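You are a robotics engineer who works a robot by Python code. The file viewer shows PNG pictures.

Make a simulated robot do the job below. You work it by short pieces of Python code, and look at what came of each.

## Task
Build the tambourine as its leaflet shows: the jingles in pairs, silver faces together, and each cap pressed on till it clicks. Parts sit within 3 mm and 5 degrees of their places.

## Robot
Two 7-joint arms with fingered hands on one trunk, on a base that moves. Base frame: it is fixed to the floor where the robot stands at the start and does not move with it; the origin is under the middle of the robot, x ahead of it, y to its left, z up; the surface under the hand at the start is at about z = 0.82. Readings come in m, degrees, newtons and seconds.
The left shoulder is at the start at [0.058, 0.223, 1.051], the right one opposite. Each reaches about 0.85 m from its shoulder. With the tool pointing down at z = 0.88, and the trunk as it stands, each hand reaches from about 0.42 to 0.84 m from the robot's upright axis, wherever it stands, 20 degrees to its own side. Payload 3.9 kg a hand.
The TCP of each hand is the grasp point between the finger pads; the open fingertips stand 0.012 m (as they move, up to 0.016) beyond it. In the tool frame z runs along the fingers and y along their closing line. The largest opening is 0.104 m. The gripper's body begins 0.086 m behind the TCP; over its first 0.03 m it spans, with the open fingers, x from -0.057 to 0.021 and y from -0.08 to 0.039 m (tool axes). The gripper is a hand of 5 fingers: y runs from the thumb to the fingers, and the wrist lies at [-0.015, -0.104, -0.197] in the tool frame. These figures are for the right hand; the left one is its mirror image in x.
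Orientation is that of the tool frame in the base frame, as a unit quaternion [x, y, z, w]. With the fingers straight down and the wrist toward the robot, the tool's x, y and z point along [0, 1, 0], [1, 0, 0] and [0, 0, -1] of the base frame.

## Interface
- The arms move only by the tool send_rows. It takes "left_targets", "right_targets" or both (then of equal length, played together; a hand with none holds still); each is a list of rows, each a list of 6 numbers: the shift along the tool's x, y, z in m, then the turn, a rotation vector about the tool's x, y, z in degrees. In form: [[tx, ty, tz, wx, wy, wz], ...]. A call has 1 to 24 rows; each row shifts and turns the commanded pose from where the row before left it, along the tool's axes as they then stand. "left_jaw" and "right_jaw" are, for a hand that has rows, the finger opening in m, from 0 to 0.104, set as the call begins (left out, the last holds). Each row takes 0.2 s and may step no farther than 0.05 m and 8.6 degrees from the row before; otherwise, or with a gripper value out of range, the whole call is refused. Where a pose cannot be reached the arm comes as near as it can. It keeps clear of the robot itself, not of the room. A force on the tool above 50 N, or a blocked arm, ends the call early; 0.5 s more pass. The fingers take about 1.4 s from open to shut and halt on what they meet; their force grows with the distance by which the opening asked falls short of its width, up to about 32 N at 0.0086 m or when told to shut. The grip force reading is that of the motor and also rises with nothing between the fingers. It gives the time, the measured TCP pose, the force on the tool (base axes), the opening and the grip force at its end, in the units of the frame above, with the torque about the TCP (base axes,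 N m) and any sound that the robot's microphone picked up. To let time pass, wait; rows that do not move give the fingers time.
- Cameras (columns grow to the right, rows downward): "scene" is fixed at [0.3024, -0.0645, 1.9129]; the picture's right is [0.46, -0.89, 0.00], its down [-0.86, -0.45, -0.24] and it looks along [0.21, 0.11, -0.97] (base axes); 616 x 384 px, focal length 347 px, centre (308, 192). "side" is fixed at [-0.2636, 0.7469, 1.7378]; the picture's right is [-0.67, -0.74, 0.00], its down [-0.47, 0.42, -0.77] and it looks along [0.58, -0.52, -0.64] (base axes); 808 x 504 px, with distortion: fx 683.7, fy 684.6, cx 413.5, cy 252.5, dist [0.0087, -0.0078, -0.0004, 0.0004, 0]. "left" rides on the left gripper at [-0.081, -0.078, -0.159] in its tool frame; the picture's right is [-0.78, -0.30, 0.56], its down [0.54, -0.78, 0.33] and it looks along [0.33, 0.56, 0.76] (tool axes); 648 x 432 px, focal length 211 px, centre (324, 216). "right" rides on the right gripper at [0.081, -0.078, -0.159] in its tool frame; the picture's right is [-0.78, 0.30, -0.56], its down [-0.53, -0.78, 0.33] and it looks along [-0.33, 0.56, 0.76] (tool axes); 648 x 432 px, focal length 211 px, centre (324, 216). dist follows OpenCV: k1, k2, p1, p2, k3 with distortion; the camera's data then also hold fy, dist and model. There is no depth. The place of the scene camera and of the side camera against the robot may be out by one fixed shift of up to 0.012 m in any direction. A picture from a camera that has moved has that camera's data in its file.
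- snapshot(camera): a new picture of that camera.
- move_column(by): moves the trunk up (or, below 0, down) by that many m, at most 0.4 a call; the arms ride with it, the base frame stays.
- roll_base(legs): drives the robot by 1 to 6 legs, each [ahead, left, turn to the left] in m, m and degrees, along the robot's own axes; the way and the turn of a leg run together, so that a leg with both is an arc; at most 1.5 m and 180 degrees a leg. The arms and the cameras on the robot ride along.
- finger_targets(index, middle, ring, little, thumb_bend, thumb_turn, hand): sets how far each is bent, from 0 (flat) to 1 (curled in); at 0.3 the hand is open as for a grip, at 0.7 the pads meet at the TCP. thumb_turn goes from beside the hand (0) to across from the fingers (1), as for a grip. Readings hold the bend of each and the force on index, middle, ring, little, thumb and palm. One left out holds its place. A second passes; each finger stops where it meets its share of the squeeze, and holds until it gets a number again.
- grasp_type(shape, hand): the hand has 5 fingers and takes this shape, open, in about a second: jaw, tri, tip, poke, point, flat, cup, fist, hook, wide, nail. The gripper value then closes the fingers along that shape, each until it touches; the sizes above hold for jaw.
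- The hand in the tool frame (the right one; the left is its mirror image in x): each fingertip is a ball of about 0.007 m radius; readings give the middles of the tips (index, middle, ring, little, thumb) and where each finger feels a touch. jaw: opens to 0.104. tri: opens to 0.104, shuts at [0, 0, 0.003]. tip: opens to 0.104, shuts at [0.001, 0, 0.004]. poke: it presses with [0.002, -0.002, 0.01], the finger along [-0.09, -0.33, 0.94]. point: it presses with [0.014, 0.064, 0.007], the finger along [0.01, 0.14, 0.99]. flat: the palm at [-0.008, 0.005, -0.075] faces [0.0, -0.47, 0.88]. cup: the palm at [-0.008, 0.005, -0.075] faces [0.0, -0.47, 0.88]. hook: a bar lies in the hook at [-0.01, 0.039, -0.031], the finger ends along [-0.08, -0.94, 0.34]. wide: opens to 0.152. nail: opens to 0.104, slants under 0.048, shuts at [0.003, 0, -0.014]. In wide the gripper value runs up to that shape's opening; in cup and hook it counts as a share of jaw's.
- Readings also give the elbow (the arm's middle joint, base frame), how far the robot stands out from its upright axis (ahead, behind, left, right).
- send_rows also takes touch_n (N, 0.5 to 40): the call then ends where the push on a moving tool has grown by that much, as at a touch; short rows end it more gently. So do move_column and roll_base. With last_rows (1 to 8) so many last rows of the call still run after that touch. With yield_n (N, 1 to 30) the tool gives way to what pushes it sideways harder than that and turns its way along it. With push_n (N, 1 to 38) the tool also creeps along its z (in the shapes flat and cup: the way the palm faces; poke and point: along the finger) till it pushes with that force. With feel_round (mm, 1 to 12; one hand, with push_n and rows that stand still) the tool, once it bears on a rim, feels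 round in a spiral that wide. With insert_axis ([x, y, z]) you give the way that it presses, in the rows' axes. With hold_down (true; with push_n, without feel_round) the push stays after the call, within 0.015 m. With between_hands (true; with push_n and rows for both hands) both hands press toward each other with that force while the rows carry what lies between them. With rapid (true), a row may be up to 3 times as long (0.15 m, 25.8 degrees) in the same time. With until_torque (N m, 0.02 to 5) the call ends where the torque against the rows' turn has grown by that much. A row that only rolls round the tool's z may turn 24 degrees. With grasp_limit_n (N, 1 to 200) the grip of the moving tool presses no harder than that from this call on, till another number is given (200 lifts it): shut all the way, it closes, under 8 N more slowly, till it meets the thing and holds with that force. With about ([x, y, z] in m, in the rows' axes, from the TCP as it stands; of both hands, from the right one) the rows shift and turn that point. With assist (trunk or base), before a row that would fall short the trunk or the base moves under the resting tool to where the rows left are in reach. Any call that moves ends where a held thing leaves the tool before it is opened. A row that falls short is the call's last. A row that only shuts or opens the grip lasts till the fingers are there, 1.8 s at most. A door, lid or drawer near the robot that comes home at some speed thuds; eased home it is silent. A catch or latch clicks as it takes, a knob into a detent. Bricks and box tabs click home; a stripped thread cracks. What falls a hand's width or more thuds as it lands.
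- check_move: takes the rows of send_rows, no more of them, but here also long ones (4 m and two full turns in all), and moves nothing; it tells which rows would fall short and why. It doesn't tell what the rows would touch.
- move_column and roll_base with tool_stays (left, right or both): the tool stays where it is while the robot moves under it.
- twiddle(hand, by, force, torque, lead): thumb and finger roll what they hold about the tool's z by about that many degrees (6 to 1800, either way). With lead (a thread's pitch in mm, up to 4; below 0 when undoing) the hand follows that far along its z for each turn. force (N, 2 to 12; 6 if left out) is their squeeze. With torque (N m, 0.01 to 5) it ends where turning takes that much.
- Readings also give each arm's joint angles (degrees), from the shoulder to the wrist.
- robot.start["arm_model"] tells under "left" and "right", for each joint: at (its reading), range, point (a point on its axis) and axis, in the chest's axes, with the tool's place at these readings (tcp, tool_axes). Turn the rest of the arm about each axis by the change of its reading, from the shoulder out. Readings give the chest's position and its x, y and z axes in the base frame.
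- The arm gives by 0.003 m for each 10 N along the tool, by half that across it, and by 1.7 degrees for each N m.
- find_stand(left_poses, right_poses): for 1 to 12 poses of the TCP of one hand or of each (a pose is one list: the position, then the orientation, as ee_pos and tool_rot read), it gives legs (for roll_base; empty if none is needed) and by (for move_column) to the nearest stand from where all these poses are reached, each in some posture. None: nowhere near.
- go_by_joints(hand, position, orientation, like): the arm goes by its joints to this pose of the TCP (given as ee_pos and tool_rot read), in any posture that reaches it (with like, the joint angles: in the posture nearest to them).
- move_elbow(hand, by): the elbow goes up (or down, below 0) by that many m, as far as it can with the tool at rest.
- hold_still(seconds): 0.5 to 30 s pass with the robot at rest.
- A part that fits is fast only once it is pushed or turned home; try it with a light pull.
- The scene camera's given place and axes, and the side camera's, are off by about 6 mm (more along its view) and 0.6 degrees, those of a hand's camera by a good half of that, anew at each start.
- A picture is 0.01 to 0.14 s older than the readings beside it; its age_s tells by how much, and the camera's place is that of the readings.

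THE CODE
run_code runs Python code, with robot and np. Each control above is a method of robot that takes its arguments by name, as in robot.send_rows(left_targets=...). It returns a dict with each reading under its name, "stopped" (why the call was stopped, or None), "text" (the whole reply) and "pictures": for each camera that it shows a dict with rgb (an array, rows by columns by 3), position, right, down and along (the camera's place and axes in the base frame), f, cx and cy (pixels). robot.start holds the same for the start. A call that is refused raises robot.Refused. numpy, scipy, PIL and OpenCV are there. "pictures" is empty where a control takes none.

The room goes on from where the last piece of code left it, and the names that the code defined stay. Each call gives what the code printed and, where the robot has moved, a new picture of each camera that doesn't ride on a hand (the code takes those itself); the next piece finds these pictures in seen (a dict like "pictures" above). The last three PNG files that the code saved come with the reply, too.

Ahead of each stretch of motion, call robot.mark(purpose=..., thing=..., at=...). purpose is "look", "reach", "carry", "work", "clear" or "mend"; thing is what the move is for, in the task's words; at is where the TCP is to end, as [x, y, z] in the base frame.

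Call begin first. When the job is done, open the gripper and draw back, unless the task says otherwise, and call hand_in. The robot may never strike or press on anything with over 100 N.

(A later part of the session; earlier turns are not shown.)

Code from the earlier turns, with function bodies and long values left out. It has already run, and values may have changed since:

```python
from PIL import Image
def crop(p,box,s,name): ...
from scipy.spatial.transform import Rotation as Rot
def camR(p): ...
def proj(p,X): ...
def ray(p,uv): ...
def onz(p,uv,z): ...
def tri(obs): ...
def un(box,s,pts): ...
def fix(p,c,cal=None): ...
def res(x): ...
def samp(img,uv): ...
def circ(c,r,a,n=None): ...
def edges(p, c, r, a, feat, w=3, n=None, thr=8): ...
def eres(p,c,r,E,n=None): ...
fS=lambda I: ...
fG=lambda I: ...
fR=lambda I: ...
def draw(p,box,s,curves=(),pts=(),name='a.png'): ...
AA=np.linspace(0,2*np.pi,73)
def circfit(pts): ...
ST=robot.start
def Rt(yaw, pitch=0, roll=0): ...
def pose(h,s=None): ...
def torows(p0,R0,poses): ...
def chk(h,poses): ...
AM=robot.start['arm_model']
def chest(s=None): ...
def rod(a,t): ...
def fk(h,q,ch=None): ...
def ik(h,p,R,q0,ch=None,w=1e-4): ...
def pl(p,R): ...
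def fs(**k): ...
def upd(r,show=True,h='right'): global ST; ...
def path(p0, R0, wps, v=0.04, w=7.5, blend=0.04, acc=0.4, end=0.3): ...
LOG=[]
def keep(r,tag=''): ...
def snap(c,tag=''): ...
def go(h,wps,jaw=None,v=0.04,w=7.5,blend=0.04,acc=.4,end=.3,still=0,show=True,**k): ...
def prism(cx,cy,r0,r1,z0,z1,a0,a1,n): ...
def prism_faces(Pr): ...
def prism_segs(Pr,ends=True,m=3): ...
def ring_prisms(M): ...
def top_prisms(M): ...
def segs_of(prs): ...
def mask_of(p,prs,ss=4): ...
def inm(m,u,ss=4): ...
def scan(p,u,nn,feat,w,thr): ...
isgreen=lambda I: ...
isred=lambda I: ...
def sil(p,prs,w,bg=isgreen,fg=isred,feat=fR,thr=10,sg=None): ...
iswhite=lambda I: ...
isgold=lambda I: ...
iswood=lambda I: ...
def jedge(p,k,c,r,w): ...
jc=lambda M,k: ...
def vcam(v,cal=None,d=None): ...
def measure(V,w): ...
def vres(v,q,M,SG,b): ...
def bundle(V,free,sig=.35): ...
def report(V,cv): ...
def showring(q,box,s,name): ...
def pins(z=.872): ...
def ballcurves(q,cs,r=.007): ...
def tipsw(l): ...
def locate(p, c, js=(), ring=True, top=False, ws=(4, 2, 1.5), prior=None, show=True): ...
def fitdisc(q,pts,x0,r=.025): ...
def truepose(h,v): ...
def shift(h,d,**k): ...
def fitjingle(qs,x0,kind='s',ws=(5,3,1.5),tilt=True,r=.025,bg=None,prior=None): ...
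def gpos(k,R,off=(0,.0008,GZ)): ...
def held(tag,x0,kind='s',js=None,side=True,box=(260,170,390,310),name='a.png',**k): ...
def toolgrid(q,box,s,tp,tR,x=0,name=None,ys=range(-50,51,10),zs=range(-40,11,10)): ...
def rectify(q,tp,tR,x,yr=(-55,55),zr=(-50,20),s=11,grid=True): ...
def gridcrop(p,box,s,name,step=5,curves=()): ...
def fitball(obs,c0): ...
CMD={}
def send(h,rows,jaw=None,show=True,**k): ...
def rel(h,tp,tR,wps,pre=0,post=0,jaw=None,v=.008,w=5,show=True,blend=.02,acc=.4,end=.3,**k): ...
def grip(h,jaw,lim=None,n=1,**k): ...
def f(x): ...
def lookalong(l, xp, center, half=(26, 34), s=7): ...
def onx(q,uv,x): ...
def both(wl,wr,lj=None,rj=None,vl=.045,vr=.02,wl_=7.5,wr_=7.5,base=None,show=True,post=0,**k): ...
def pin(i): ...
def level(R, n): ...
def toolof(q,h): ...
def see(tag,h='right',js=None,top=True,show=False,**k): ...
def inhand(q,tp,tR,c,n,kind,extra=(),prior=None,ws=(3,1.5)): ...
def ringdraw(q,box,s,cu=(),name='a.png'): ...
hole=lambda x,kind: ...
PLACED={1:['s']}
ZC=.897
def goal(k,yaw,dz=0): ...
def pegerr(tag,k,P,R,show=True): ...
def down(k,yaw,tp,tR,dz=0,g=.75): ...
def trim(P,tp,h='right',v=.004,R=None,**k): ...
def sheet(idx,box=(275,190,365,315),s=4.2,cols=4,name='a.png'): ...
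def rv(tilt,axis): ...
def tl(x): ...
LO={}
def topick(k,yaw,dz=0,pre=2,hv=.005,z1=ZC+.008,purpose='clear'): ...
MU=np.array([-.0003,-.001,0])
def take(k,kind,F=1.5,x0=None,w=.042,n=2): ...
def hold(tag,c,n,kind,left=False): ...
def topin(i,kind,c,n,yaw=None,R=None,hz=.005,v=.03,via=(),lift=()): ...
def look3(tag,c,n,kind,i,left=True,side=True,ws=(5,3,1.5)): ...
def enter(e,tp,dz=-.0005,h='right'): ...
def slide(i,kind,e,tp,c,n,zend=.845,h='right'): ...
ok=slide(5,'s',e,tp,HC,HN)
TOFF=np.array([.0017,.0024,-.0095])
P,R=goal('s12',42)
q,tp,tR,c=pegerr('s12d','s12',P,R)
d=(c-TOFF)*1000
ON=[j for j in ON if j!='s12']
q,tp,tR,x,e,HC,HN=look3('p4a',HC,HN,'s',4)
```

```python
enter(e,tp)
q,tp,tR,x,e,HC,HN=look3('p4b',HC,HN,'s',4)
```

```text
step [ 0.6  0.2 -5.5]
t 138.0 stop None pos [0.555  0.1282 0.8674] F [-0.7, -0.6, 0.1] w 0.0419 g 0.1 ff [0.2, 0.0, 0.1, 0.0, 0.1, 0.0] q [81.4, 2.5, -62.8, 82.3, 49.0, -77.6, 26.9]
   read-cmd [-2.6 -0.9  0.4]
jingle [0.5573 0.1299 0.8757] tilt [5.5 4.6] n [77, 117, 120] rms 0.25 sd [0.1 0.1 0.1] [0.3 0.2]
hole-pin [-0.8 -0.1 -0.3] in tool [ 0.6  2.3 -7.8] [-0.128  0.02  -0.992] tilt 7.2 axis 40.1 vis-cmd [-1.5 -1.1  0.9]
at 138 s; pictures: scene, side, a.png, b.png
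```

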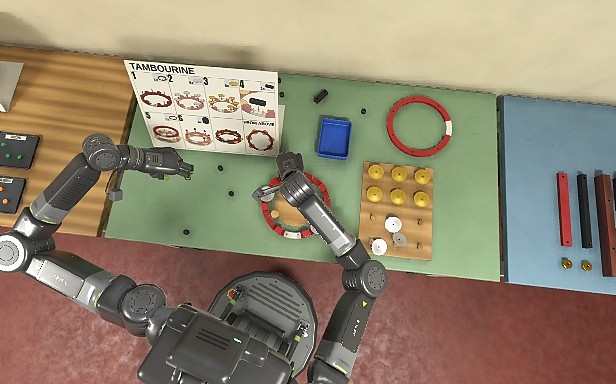

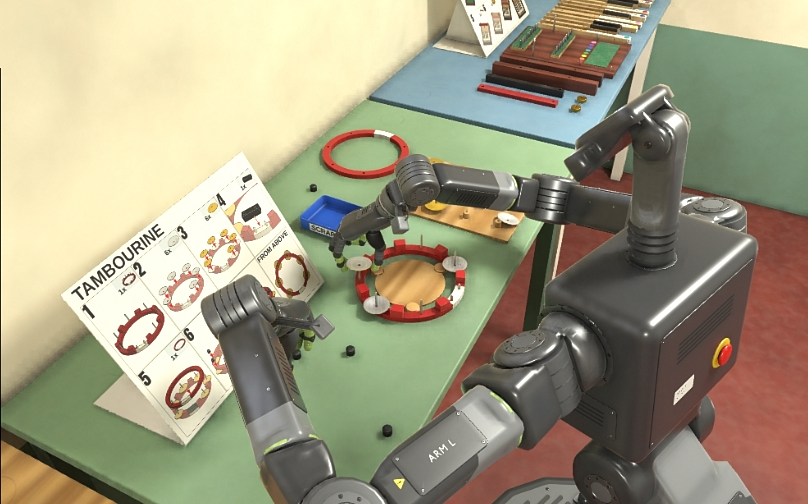

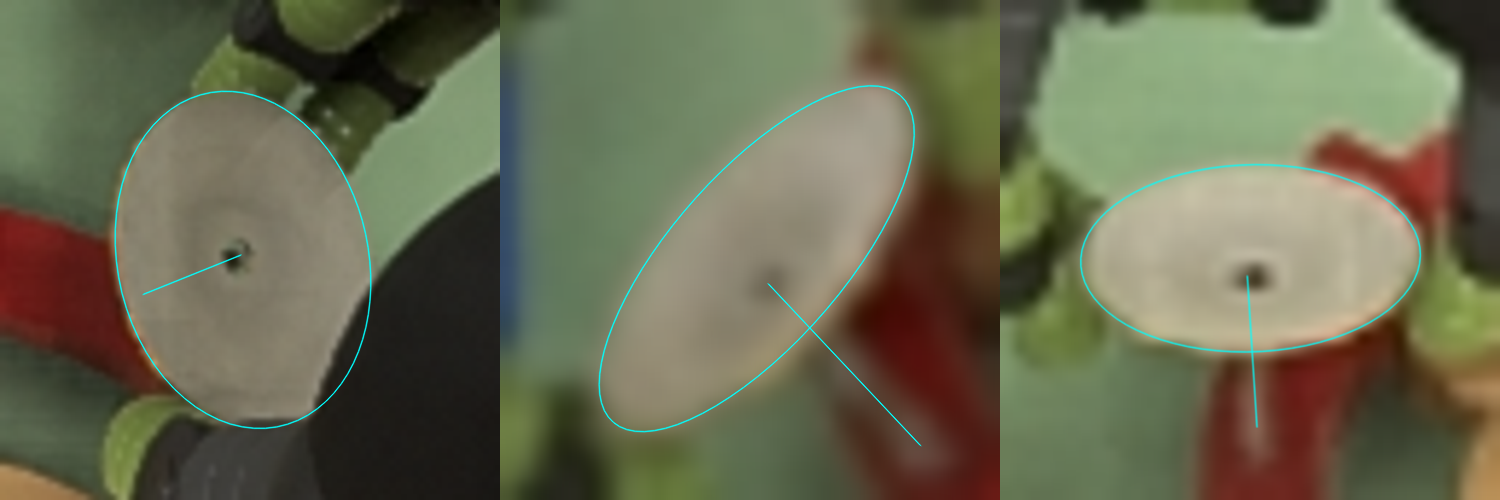

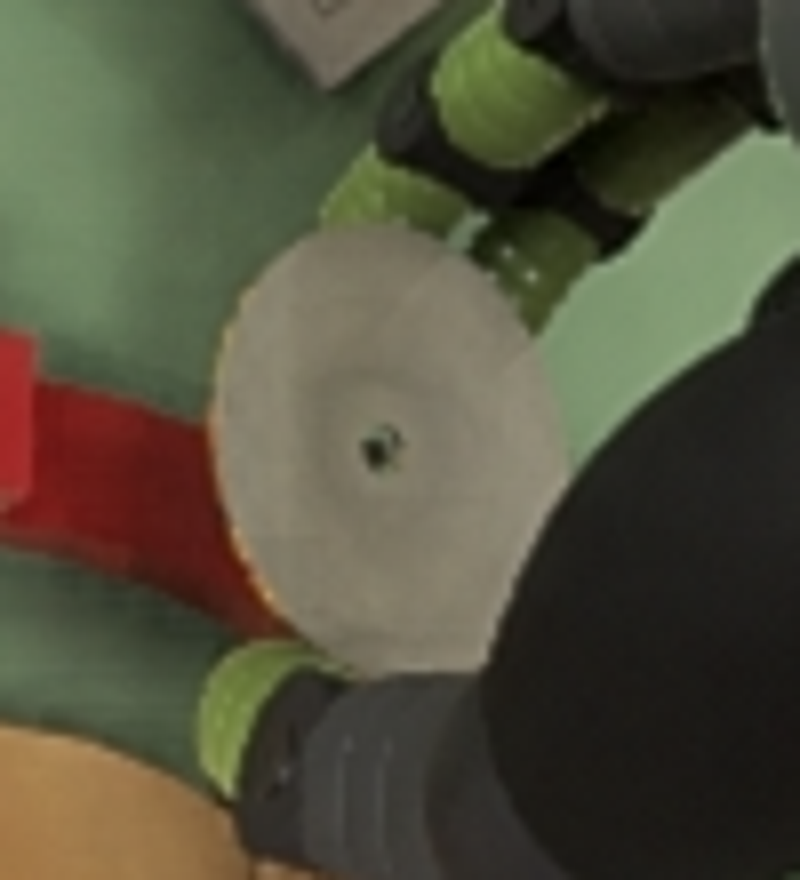

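```python
ok=slide(4,'s',e,tp,HC,HN,zend=.846); print(ok)
if ok: PLACED[4]=['s']
# refit the loose jingles over several stored views
Q=[[l for l in LOG if l['tag']==t][-1]['q'] for t in ('Cfell','s02h','s02d','s12h','s12d')]
for nm in 'ABC':
    LO[nm]=fitjingle(Q,LO[nm],'s',ws=(2.5,1.5)); print(nm,tl(LO[nm]))
def surf(x):
    P_=[]
    for r,z in ((25,0),(25,-1.4),(20,-1.1),(15,-2.3),(10,-3.5),(5,-4)):
        P_.append(Rot.from_rotvec([*x[3:],0]).apply(np.c_[r*np.cos(AA),r*np.sin(AA),z+0*AA]*.001)+x[:3])
    return np.vstack(P_)
from scipy.spatial.distance import cdist
D=cdist(surf(LO['B']),surf(LO['C'])); i,j=np.unravel_index(D.argmin(),D.shape); print('B-C',D.min(),surf(LO['B'])[i],surf(LO['C'])[j])
def line(x,yaw,s):
    n=Rot.from_rotvec([*x[3:],0]).apply([0,0,1]); y=np.array([np.cos(np.radians(yaw)),np.sin(np.radians(yaw)),0]); y[2]=-(y@n)/n[2]; y/=np.linalg.norm(y)
    up=np.cross(y,n); up*=np.sign(up[2]); return x[:3]-n*.0007+up*s,y,n
for nm,ot in (('B','C'),('C','B'),('A','B')):
    ax=np.degrees(np.arctan2(LO[nm][4],LO[nm][3])); ax=(ax+60)%180-60
    for dy in (-8,0,8):
        for s in (0,.003):
            c0,y,n=line(LO[nm],ax+dy,s); o=[]
            for d_,r_ in ((.037,.007),(.032,.007),(-.038,.0083),(-.0333,.0083)):
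                b=c0+y*d_; o.append(min(np.linalg.norm(surf(LO[ot])-b,axis=1).min()-r_,np.linalg.norm(surf(LO[ot])-(b-[0,0,.006]),axis=1).min()-.0035)); 
            print(nm,round(ax+dy),s,'clear',np.round(np.array(o)*1000,1),'ball z over tray',np.round(((c0+y*.037)[2]-.8304)*1000,1),np.round(((c0-y*.037)[2]-.8304)*1000,1))
```

```text
t 139.6 stop None pos [0.557  0.1287 0.8479] F [-0.1, 0.2, -0.3] w 0.0414 g 0.1 ff [0.2, 0.1, 0.0, 0.1, 0.0, 0.0] q [79.4, 2.8, -63.8, 82.0, 47.6, -75.7, 26.6]
   read-cmd [-1.1 -0.5  1.9]
jingle [0.5587 0.1302 0.8554] tilt [5.9 4.1] n [104, 120] rms 0.27 sd [0.2 0.1 0.2] [0.4 0.2]
hole-pin [  0.6   0.2 -20.5] in tool [ 0.5  2.8 -7.8] [-0.124  0.007 -0.992] tilt 7.2 axis 34.7 vis-cmd [-1.  -1.1  1.6]
True
jingle [ 0.4884 -0.2334  0.8399] tilt [16.2 -3.1] n [120, 120, 120, 120, 120] rms 0.15 sd [0.  0.  0.1] [0.2 0.2]
A tilt 16.5 axis -10.9
jingle [ 0.5393 -0.2785  0.8439] tilt [ 8.3 27.2] n [107, 107, 107, 95, 92] rms 0.22 sd [0.  0.  0.1] [0.2 0.1]
B tilt 28.4 axis 73.0
jingle [ 0.5705 -0.2421  0.8444] tilt [ -5.1 -28.1] n [119, 111, 110, 108, 108] rms 0.18 sd [0.1 0.1 0.1] [0.2 0.2]
C tilt 28.5 axis -100.4
B-C 0.0004968517056684501 [ 0.5569 -0.262   0.8374] [ 0.5565 -0.2617  0.8372]
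B 65 0 clear [-2.1 -1.7 52.6 48. ] ball z over tray 10.1 15.7
B 65 0.003 clear [-1.3 -0.4 53.2 48.7] ball z over tray 11.5 17.1
B 73 0 clear [ 1.4  0.5 51.3 46.8] ball z over tray 12.9 12.9
B 73 0.003 clear [ 2.7  2.7 52.1 47.6] ball z over tray 14.3 14.3
B 81 0 clear [ 4.8  4.5 49.6 45.2] ball z over tray 15.7 10.1
B 81 0.003 clear [ 7.4  7.3 50.6 46.3] ball z over tray 17.1 11.5
C 72 0 clear [51.8 46.9 -1.  -1.3] ball z over tray 16.1 10.6
C 72 0.003 clear [52.5 47.7  0.5  0.3] ball z over tray 17.6 12.0
C 80 0 clear [50.3 45.6  2.5  2.3] ball z over tray 13.4 13.4
C 80 0.003 clear [51.2 46.5  5.1  5.1] ball z over tray 14.8 14.8
C 88 0 clear [48.4 43.8  7.9  7.1] ball z over tray 10.6 16.1
C 88 0.003 clear [49.5 45.  10.5  9.7] ball z over tray 12.0 17.6
A -19 0 clear [10.9 14.2 74.  69.6] ball z over tray 7.3 10.4
A -19 0.003 clear [11.5 14.9 74.6 70.1] ball z over tray 8.2 11.2
A -11 0 clear [12.6 15.7 72.9 68.5] ball z over tray 8.9 8.9
A -11 0.003 clear [14.1 17.2 73.7 69.3] ball z over tray 9.7 9.7
A -3 0 clear [15.8 18.3 71.2 67. ] ball z over tray 10.4 7.3
A -3 0.003 clear [18.  20.3 72.3 68.1] ball z over tray 11.2 8.2
at 140 s; pictures: scene, side, a.png, b.png
```

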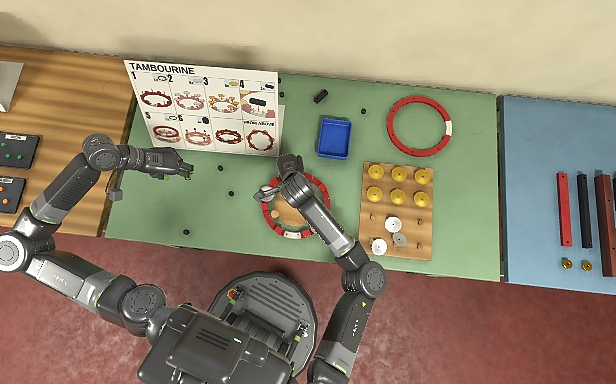

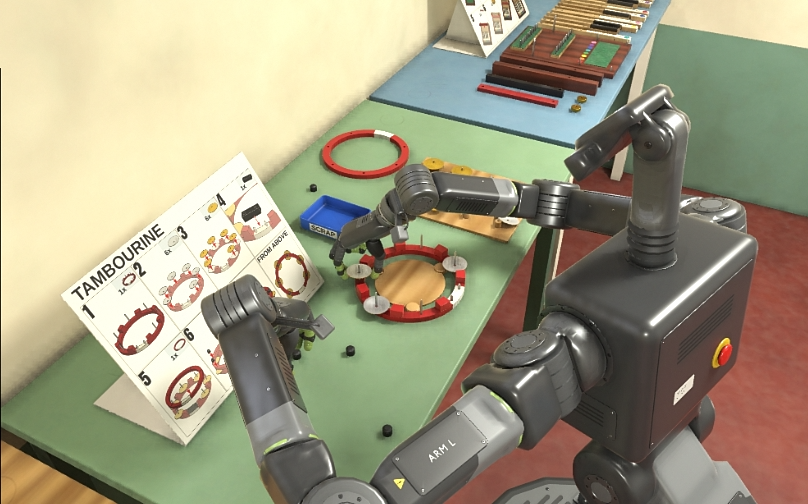

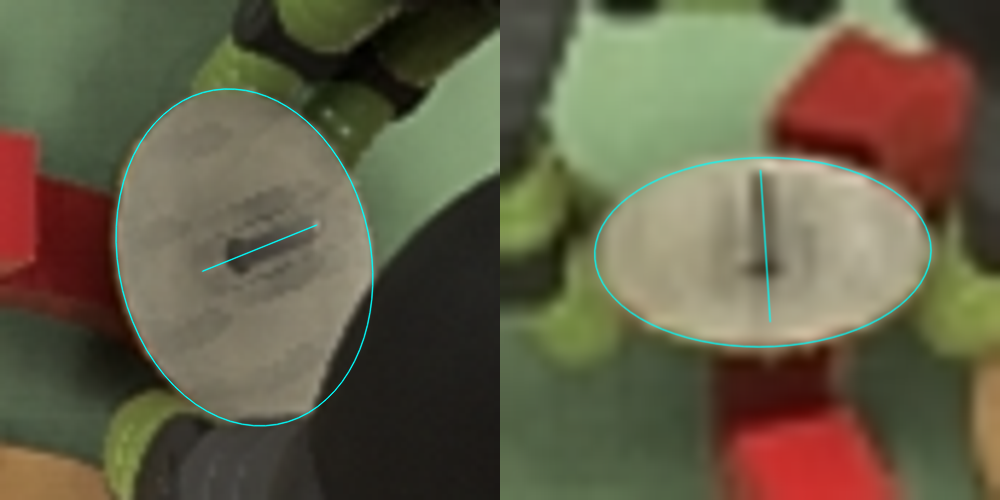

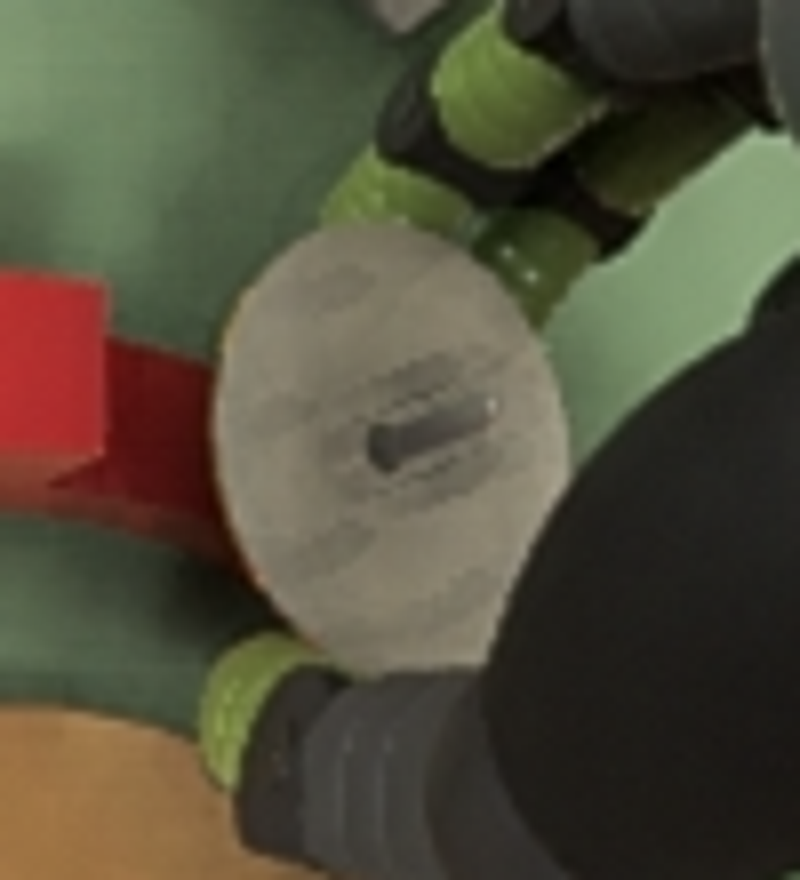

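```python
VOFF=np.array([.00195,.0008,-.0039])   # true tool point -> vision tool frame
def loosegoal(x,yaw,s,tips=None,f=1.,up=.0003):
    c0,y,n=line(x,yaw,s); z0=np.array([0,0,-1.]); z0=z0-y*(z0@y); z0/=np.linalg.norm(z0)
    a=np.arctan2(np.cross(z0,-n)@y,z0@-n); z=Rot.from_rotvec(y*a*f).apply(z0)
    R=Rot.from_matrix(np.c_[np.cross(y,z),y,z])
    ti,tt=(np.array([.0012,.03,.004]),np.array([.0005,-.031,.0028])) if tips is None else tips
    d=ti-tt; d/=np.linalg.norm(d); ax=np.cross(d,[0,1,0]); R=R*Rot.from_rotvec(ax)
    mid=(ti+tt)/2+VOFF; mid[1]=.0016
    return c0-n*up-R.apply(mid),R
for nm,yaw,f in (('C',80,1),('C',80,.6),('B',74,1),('B',74,.6),('B',74,.3),('A',-11,1),('A',-11,0)):
    P,R=loosegoal(LO[nm],yaw,.002,f=f); print(nm,f,P,R.apply([0,0,1]),chk('right',[(CMD['right'][0]+[0,0,.06],CMD['right'][1]),(P-R.apply([0,0,.05]),R),(P,R)])[:330])
print(AM['right']['range'])
```

```text
C 1 [ 0.575  -0.2446  0.8453] [ 0.4732 -0.0668 -0.8784] every row is in reach
right fingertips at the last pose, as now bent (base frame): [[0.572, -0.216, 0.836], [0.587, -0.218, 0.845], [0.567, -0.252, 0.904], [0.573, -0.255, 0.915], [0.569, -0.273, 0.84]]
C 0.6 [ 0.5751 -0.2446  0.8448] [ 0.2927 -0.0353 -0.9556] every row is in reach
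right fingertips at the last pose, as now bent (base frame): [[0.57, -0.216, 0.837], [0.588, -0.218, 0.842], [0.579, -0.254, 0.903], [0.587, -0.257, 0.913], [0.568, -0.273, 0.839]]
B 1 [ 0.5388 -0.28    0.8422] [-0.4499  0.1577 -0.879 ] every row is in reach
right fingertips at the last pose, as now bent (base frame): [[0.535, -0.25, 0.842], [0.551, -0.254, 0.833], [0.58, -0.302, 0.876], [0.592, -0.307, 0.877], [0.526, -0.307, 0.837]]
B 0.6 [ 0.5391 -0.2801  0.8427] [-0.2741  0.108  -0.9556] every row is in reach
right fingertips at the last pose, as now bent (base frame): [[0.535, -0.25, 0.84], [0.552, -0.254, 0.835], [0.572, -0.3, 0.886], [0.584, -0.305, 0.889], [0.527, -0.307, 0.837]]
B 0.3 [ 0.5393 -0.2802  0.843 ] [-0.1346  0.0683 -0.9885] every row is in reach
right fingertips at the last pose, as now bent (base frame): [[0.536, -0.251, 0.839], [0.553, -0.255, 0.837], [0.565, -0.298, 0.891], [0.576, -0.303, 0.897], [0.528, -0.308, 0.837]]
A 1 [ 0.4867 -0.2334  0.8382] [ 0.0728  0.2748 -0.9587] every row is in reach
right fingertips at the last pose, as now bent (base frame): [[0.514, -0.229, 0.835], [0.511, -0.247, 0.83], [0.468, -0.27, 0.882], [0.465, -0.282, 0.885], [0.456, -0.226, 0.833]]
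A 0 [ 0.4867 -0.2337  0.839 ] [ 0.0186 -0.0037 -0.9998] every row is in reach
right fingertips at the last pose, as now bent (base frame): [[0.514, -0.23, 0.834], [0.511, -0.248, 0.834], [0.471, -0.256, 0.892], [0.468, -0.267, 0.899], [0.456, -0.227, 0.834]]
[[-66.0, 170.0], [-23.0, 147.0], [-147.0, 147.0], [2.0, 144.0], [-164.0, 164.0], [-115.0, 115.0], [-172.0, 172.0]]
at 140 s; pictures: scene, side
```

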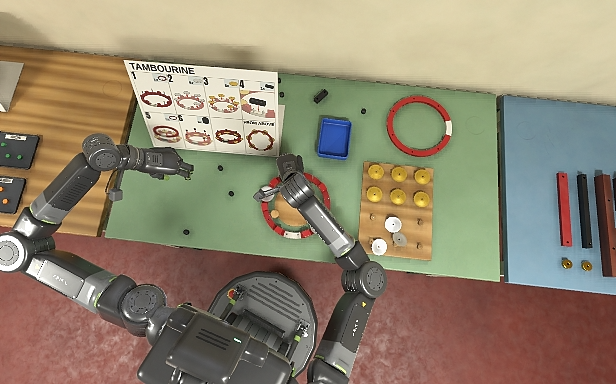

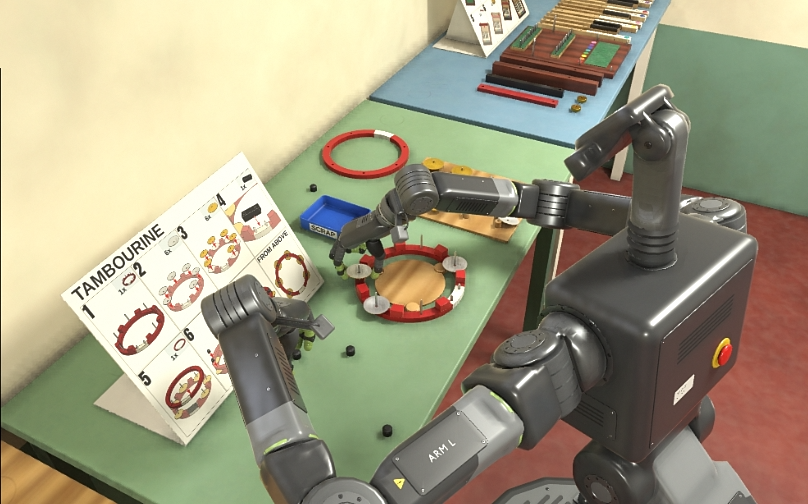

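```python
P,R=loosegoal(LO['C'],80,.002); p0,R0=CMD['right']
robot.mark(purpose='mend',thing='silver-up jingle that slid off its peg',at=[float(v) for v in P])
A1=P-R.apply([0,0,.045])
ps=path(p0,R0,[([p0[0],p0[1],ZC+.008],R0),(A1+[0,.03,.02],R),(A1,R)],.04,7.5,.02,.4,.25)
send('right',[[0.]*6]*2+torows(p0,R0,ps),.058)
upd(robot.grasp_type(shape='tip',hand='right')); print(np.array(ST['right_fingertips'])*1000)
q,tp,tR=see('Cover'); Image.fromarray(q['rgb']).resize((1296,864),Image.BICUBIC).save('b.png')
for nm in 'ABC': print(nm,fitjingle([q],LO[nm],'s',ws=(2.5,1.5),prior=np.array([.003,.003,.0003,.03,.03]))-LO[nm])
print((tp-CMD['right'][0])*1000,(R.inv()*tR).as_rotvec(degrees=True))
```

```text
t 143.5 stop None pos [ 0.5513 -0.2423  0.8855] F [-0.9, -0.2, 0.2] w 0.0581 g 0.0 ff [0.1, 0.1, 0.0, 0.1, 0.0, 0.0] q [67.3, 59.2, -44.7, 106.0, 86.6, -64.3, -51.6]
   read-cmd [-2.4 -0.7  0.7]
t 144.4 stop None pos [ 0.5511 -0.2425  0.8856] F [0.0, -1.0, 0.2] w 0.0956 g 0.0 ff [0.0, 0.0, 0.0, 0.0, 0.0, 0.0] q [67.3, 59.2, -44.7, 106.0, 86.6, -64.4, -51.5]
[[  0.2  56.2   2.6]
 [ -8.7  -2.5 -44.8]
 [-24.5  -6.7 -55. ]
 [-36.3  -7.9 -61.4]
 [  0.6 -58.1   2.2]]
jingle [ 0.4887 -0.2332  0.8397] tilt [16.2 -3.1] n [120] rms 0.14 sd [0.1 0.1 0.2] [0.5 0.4]
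A [ 0.0003  0.0002 -0.0002 -0.0006 -0.0003]
jingle [ 0.5397 -0.2783  0.8439] tilt [ 8.8 27.1] n [56] rms 0.15 sd [0.3 0.1 0.3] [0.3 0.3]
B [ 0.0004  0.0002 -0.0001  0.0083 -0.0017]
jingle [ 0.5707 -0.2421  0.8443] tilt [ -5.1 -28. ] n [111] rms 0.14 sd [0.3 0.1 0.3] [0.6 0.6]
C [ 0.0003  0.0001 -0.0001  0.0008  0.0004]
[ 0.7865 -1.9392  1.5571] [0.1327 0.2185 0.0585]
at 145 s; pictures: scene, side, b.png
```

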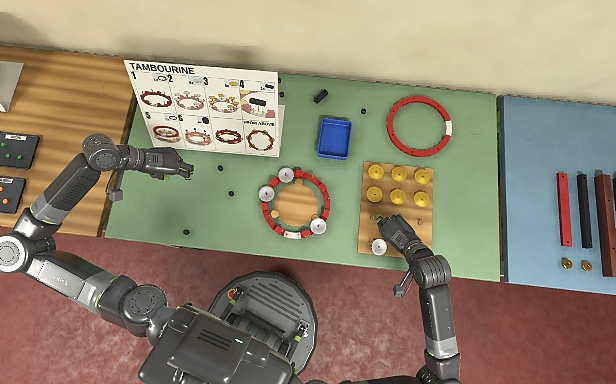

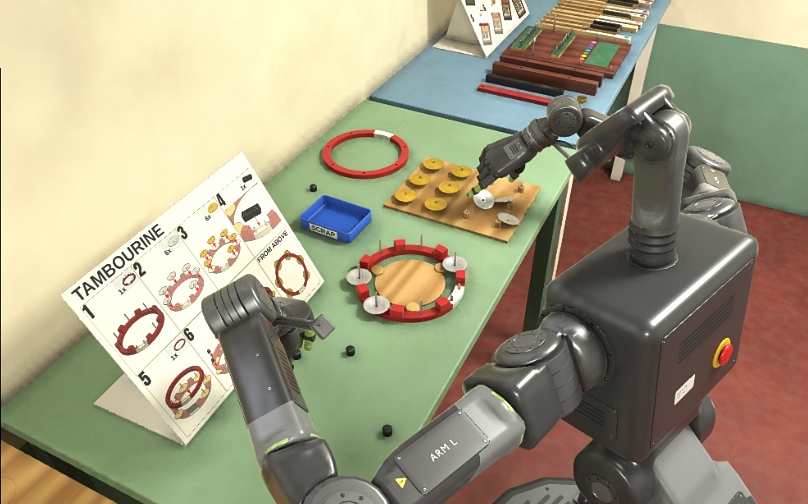

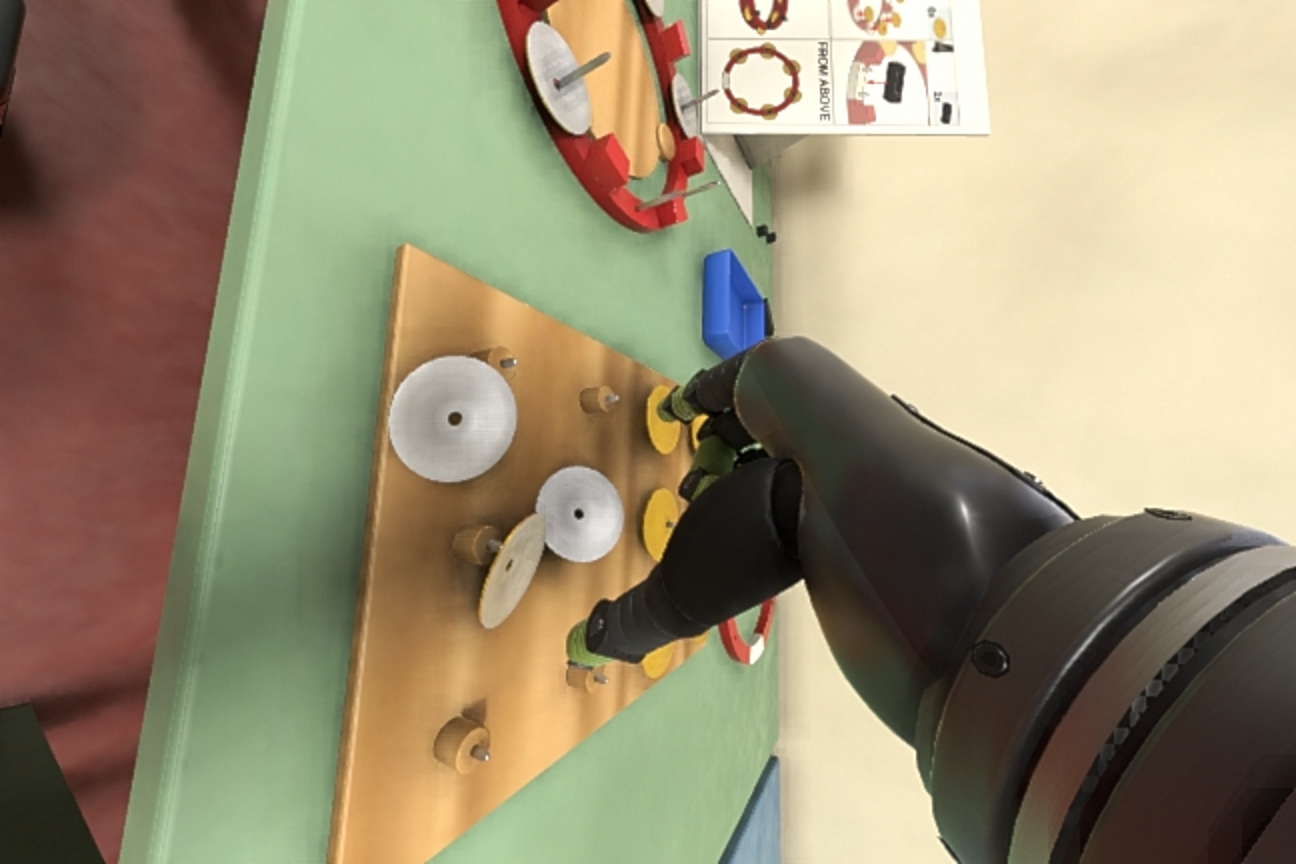

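```python
def ballsv(h='right'):
    t=np.array(ST[h+'_fingertips']); return t[0]+VOFF,t[4]+VOFF
def loosecheck(tag,nm,refit=False):
    q,tp,tR=see(tag); x=LO[nm]
    if refit:
        x=fitjingle([q],x,'s',ws=(3,2,1.5),prior=np.array([.003,.003,.0004,.04,.04])); print('moved',np.round((x-LO[nm])*1000,1))
    n=Rot.from_rotvec([*x[3:],0]).apply([0,0,1]); up=np.array([0,0,1])-n*n[2]; up/=max(np.linalg.norm(up),1e-6); B=[tp+tR.apply(b) for b in ballsv()]
    for nm_,b in zip(('index','thumb'),B):
        d=b-(x[:3]-n*.0007); print(nm_,'above plane',round(d@n*1000,1),'uphill',round(d@up*1000,1),'radius',round(np.linalg.norm(d-n*(d@n))*1000,1),'over tray',round((b[2]-.8304)*1000,1))
    print('vis-cmd',np.round((tp-CMD['right'][0])*1000,1),np.round(np.array(ST['right_fingertips'])[[0,4]]*1000,1).tolist())
    cu=[circ(x[:3],.025,AA,x[3:])]
    for b,r in zip(B,(.007,.0083)):
        v=b-q['position']; v/=np.linalg.norm(v); e1=np.cross(v,[0,0,1]); e1/=np.linalg.norm(e1); e2=np.cross(v,e1); cu.append(b+r*(np.cos(AA)[:,None]*e1+np.sin(AA)[:,None]*e2))
    draw(q,(260,190,380,310),8,cu,name='a.png'); return q,tp,tR,x
p0,R0=CMD['right']; rel('right',p0,R0,[(P-MU-R.apply([0,0,.006]),R)],pre=1,jaw=.058,v=.009,acc=.35,end=.3)
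q,tp,tR,x=loosecheck('Cpre','C',True)
```

```text
t 147.5 stop None pos [ 0.5707 -0.2419  0.8518] F [0.6, -0.3, 0.2] w 0.0586 g 0.0 ff [0.0, 0.0, 0.1, 0.0, 0.0, 0.0] q [65.5, 57.2, -47.4, 101.7, 85.2, -60.5, -55.1]
   read-cmd [-1.8  1.3  1.2]
jingle [ 0.5711 -0.2421  0.8443] tilt [ -5.  -28.6] n [110] rms 0.16 sd [0.3 0.1 0.3] [0.5 0.5]
moved [ 0.7 -0.  -0.1  2.6 -8.9]
index above plane 7.7 uphill 4.0 radius 36.1 over tray 22.0
thumb above plane 9.1 uphill 2.1 radius 36.6 over tray 22.3
vis-cmd [-0.1 -0.1  2.4] [[-0.1, 36.0, 4.3], [1.0, -36.4, 2.0]]
at 147 s; pictures: scene, side, a.png
```

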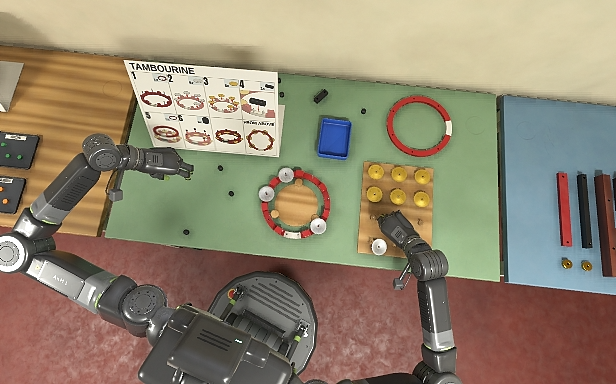

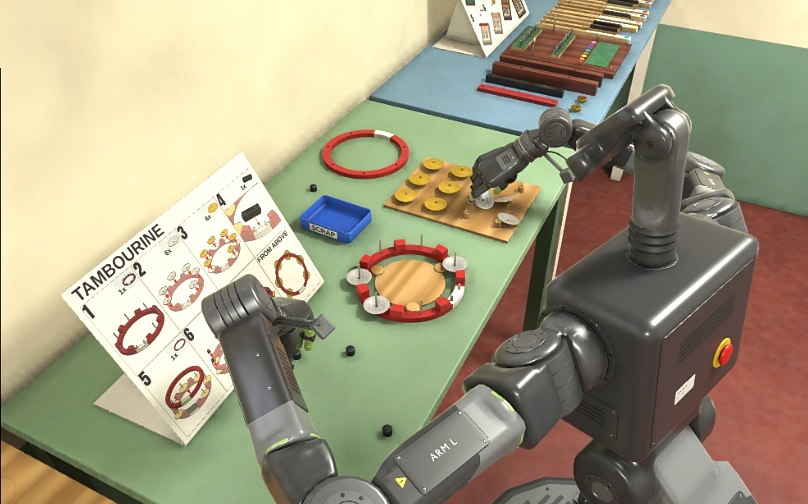

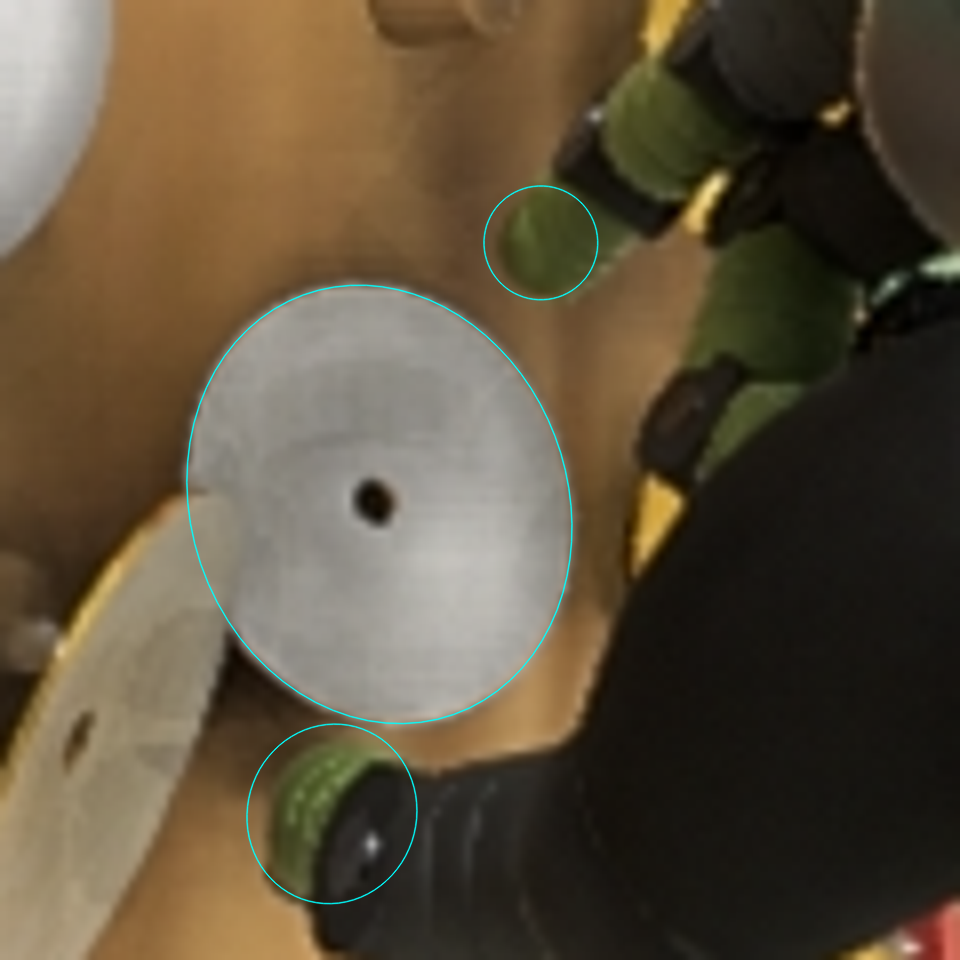

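```python
VOFF=np.array([.0001,.00115,-.0039])
def loosestep(tp,tR,x,s=.002,up=.0003,tips=None):
    n=Rot.from_rotvec([*x[3:],0]).apply([0,0,1]); u=np.array([0,0,1])-n*n[2]; u/=max(np.linalg.norm(u),1e-6)
    bi,bt=ballsv(); mid=(bi+bt)/2; mid[1]+=.0005; mid[2]=(mid[2]+(.0034+VOFF[2]))/2
    return x[:3]-n*(.0007+up)+u*s-tR.apply(mid)
xC=(x+LO['C'])/2; P=loosestep(tp,tR,xC); print(tR.inv().apply(P-tp)*1000)
trim(P,tp); LO['C']=xC
q,tp,tR,x=loosecheck('Cat','C',True)
```

```text
[ 3.0802 -0.6913  8.4099]
   step [ 1.2 -0.3 -7.5]
t 148.3 stop None pos [ 0.5712 -0.2448  0.8445] F [0.1, 0.5, -0.7] w 0.0586 g 0.1 ff [0.0, 0.0, 0.0, 0.1, 0.0, 0.0] q [64.6, 57.1, -47.6, 101.2, 85.1, -59.7, -55.9]
   read-cmd [-2.5 -1.3  1.5]
jingle [ 0.5711 -0.2421  0.8444] tilt [ -4.7 -28.4] n [105] rms 0.21 sd [0.4 0.1 0.3] [0.5 0.5]
moved [ 0.3 -0.   0.1  6.1 -2.1]
index above plane -0.1 uphill 3.8 radius 35.0 over tray 15.1
thumb above plane 1.6 uphill 1.4 radius 37.6 over tray 15.5
vis-cmd [ 0.  -1.5  2.2] [[-0.1, 36.0, 4.3], [1.0, -36.4, 2.0]]
at 148 s; pictures: scene, side, a.png
```

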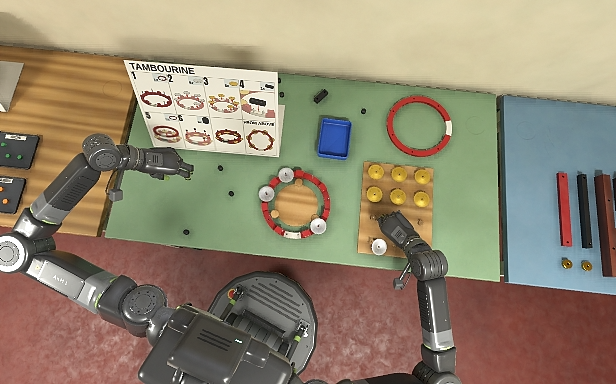

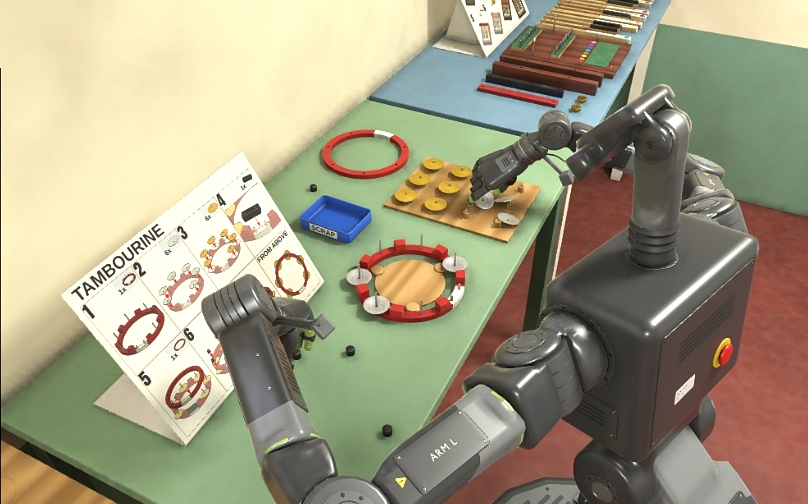

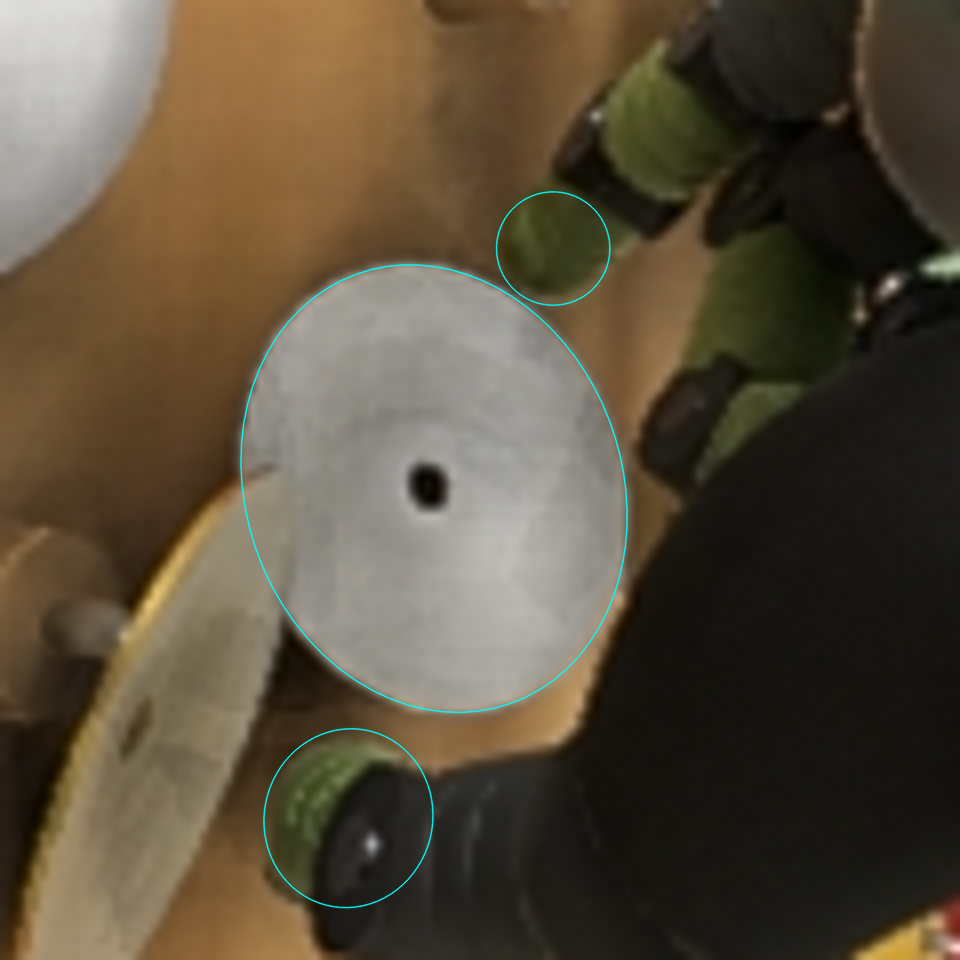

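```python
send('right',[[.0003,.0008,.0009,-.6,0,0]])
q,tp,tR,x=loosecheck('Cat2','C',True)
```

```text
t 148.8 stop None pos [ 0.5738 -0.2434  0.8438] F [-0.4, 0.0, 0.1] w 0.0586 g 0.0 ff [0.0, 0.0, 0.1, 0.0, 0.0, 0.1] q [64.3, 57.1, -47.5, 101.2, 84.9, -59.1, -56.1]
   read-cmd [-0.2 -0.7  1.7]
jingle [ 0.571  -0.2422  0.8444] tilt [ -5.1 -28.9] n [108] rms 0.21 sd [0.4 0.1 0.3] [0.5 0.5]
moved [ 0.2 -0.1  0.1 -0.2 -9.6]
index above plane -1.3 uphill 4.0 radius 35.9 over tray 14.2
thumb above plane -0.3 uphill 2.0 radius 36.8 over tray 14.1
vis-cmd [ 0.8 -1.7  2. ] [[-0.1, 36.0, 4.3], [1.0, -36.4, 2.0]]
at 149 s; pictures: scene, side, a.png
```

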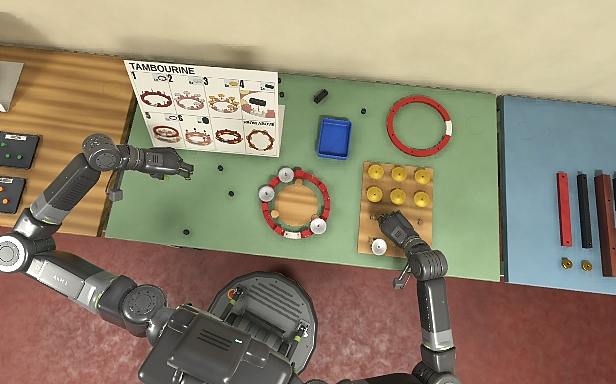

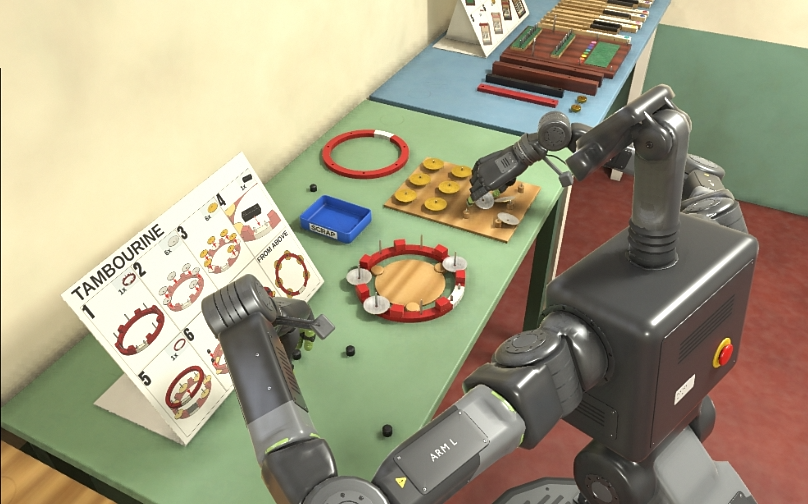

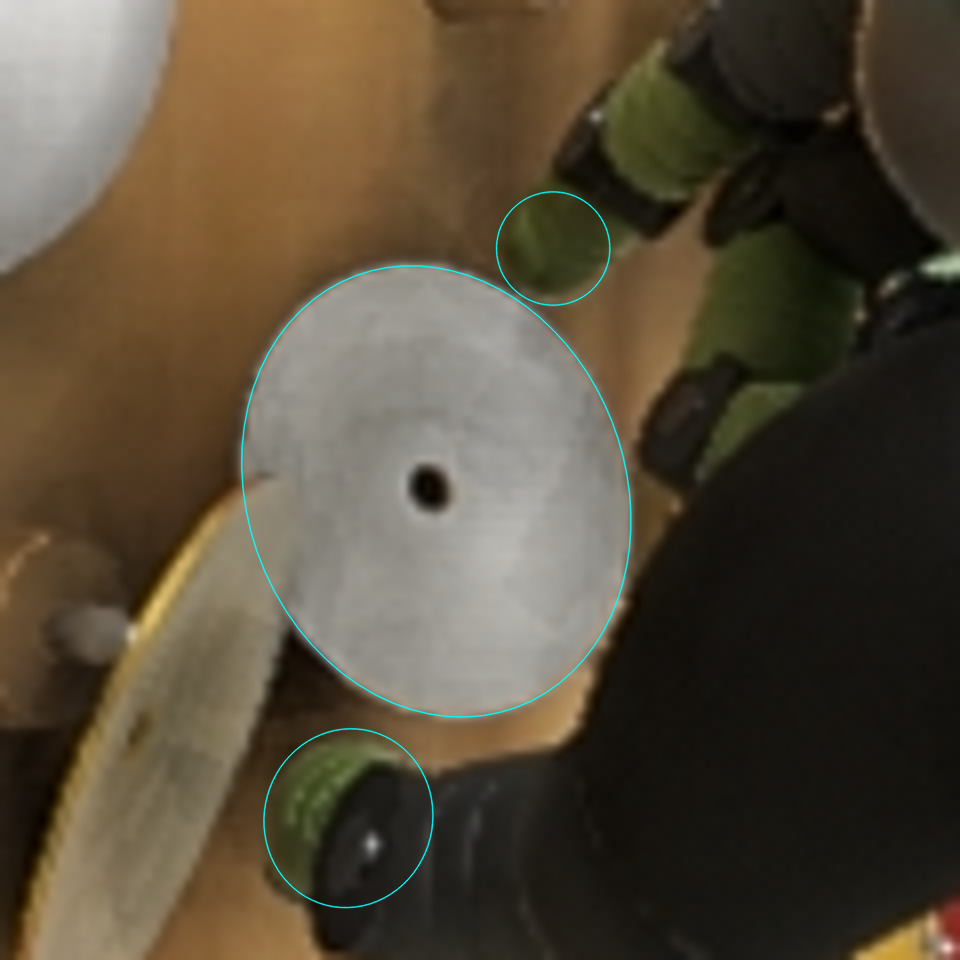

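```python
r=grip('right',.043,2,n=3)
q,tp,tR,x=loosecheck('Cg','C',True); print(tl(x))
```

```text
t 150.5 stop stopped in row 3 (right hand): the held thing left the tool; the commanded pose is now the measured one pos [ 0.5737 -0.2434  0.8439] F [-0.5, -0.4, -0.3] w 0.0424 g 0.1 ff [0.1, 0.1, 0.0, 0.0, 0.2, 0.1] q [64.3, 57.1, -47.5, 101.2, 84.9, -59.1, -56.1]
   read-cmd [0. 0. 0.]
   tips [0.0001, 0.0288, 0.0035] [-0.0092, -0.0037, -0.047] [0.0006, -0.0299, 0.0029] []
jingle [ 0.5631 -0.2404  0.8437] tilt [ -3.1 -22. ] n [57] rms 0.39 sd [0.4 0.2 0.4] [0.9 0.8]
moved [ -7.7   1.7  -0.6  33.6 109.9]
index above plane -3.0 uphill 12.3 radius 30.3 over tray 14.6
thumb above plane -2.8 uphill 9.4 radius 32.4 over tray 13.7
vis-cmd [ 1.1 -1.   0.2] [[0.1, 28.8, 3.5], [0.6, -29.9, 2.9]]
tilt 22.2 axis -98.1
at 150 s; pictures: scene, side, a.png
```

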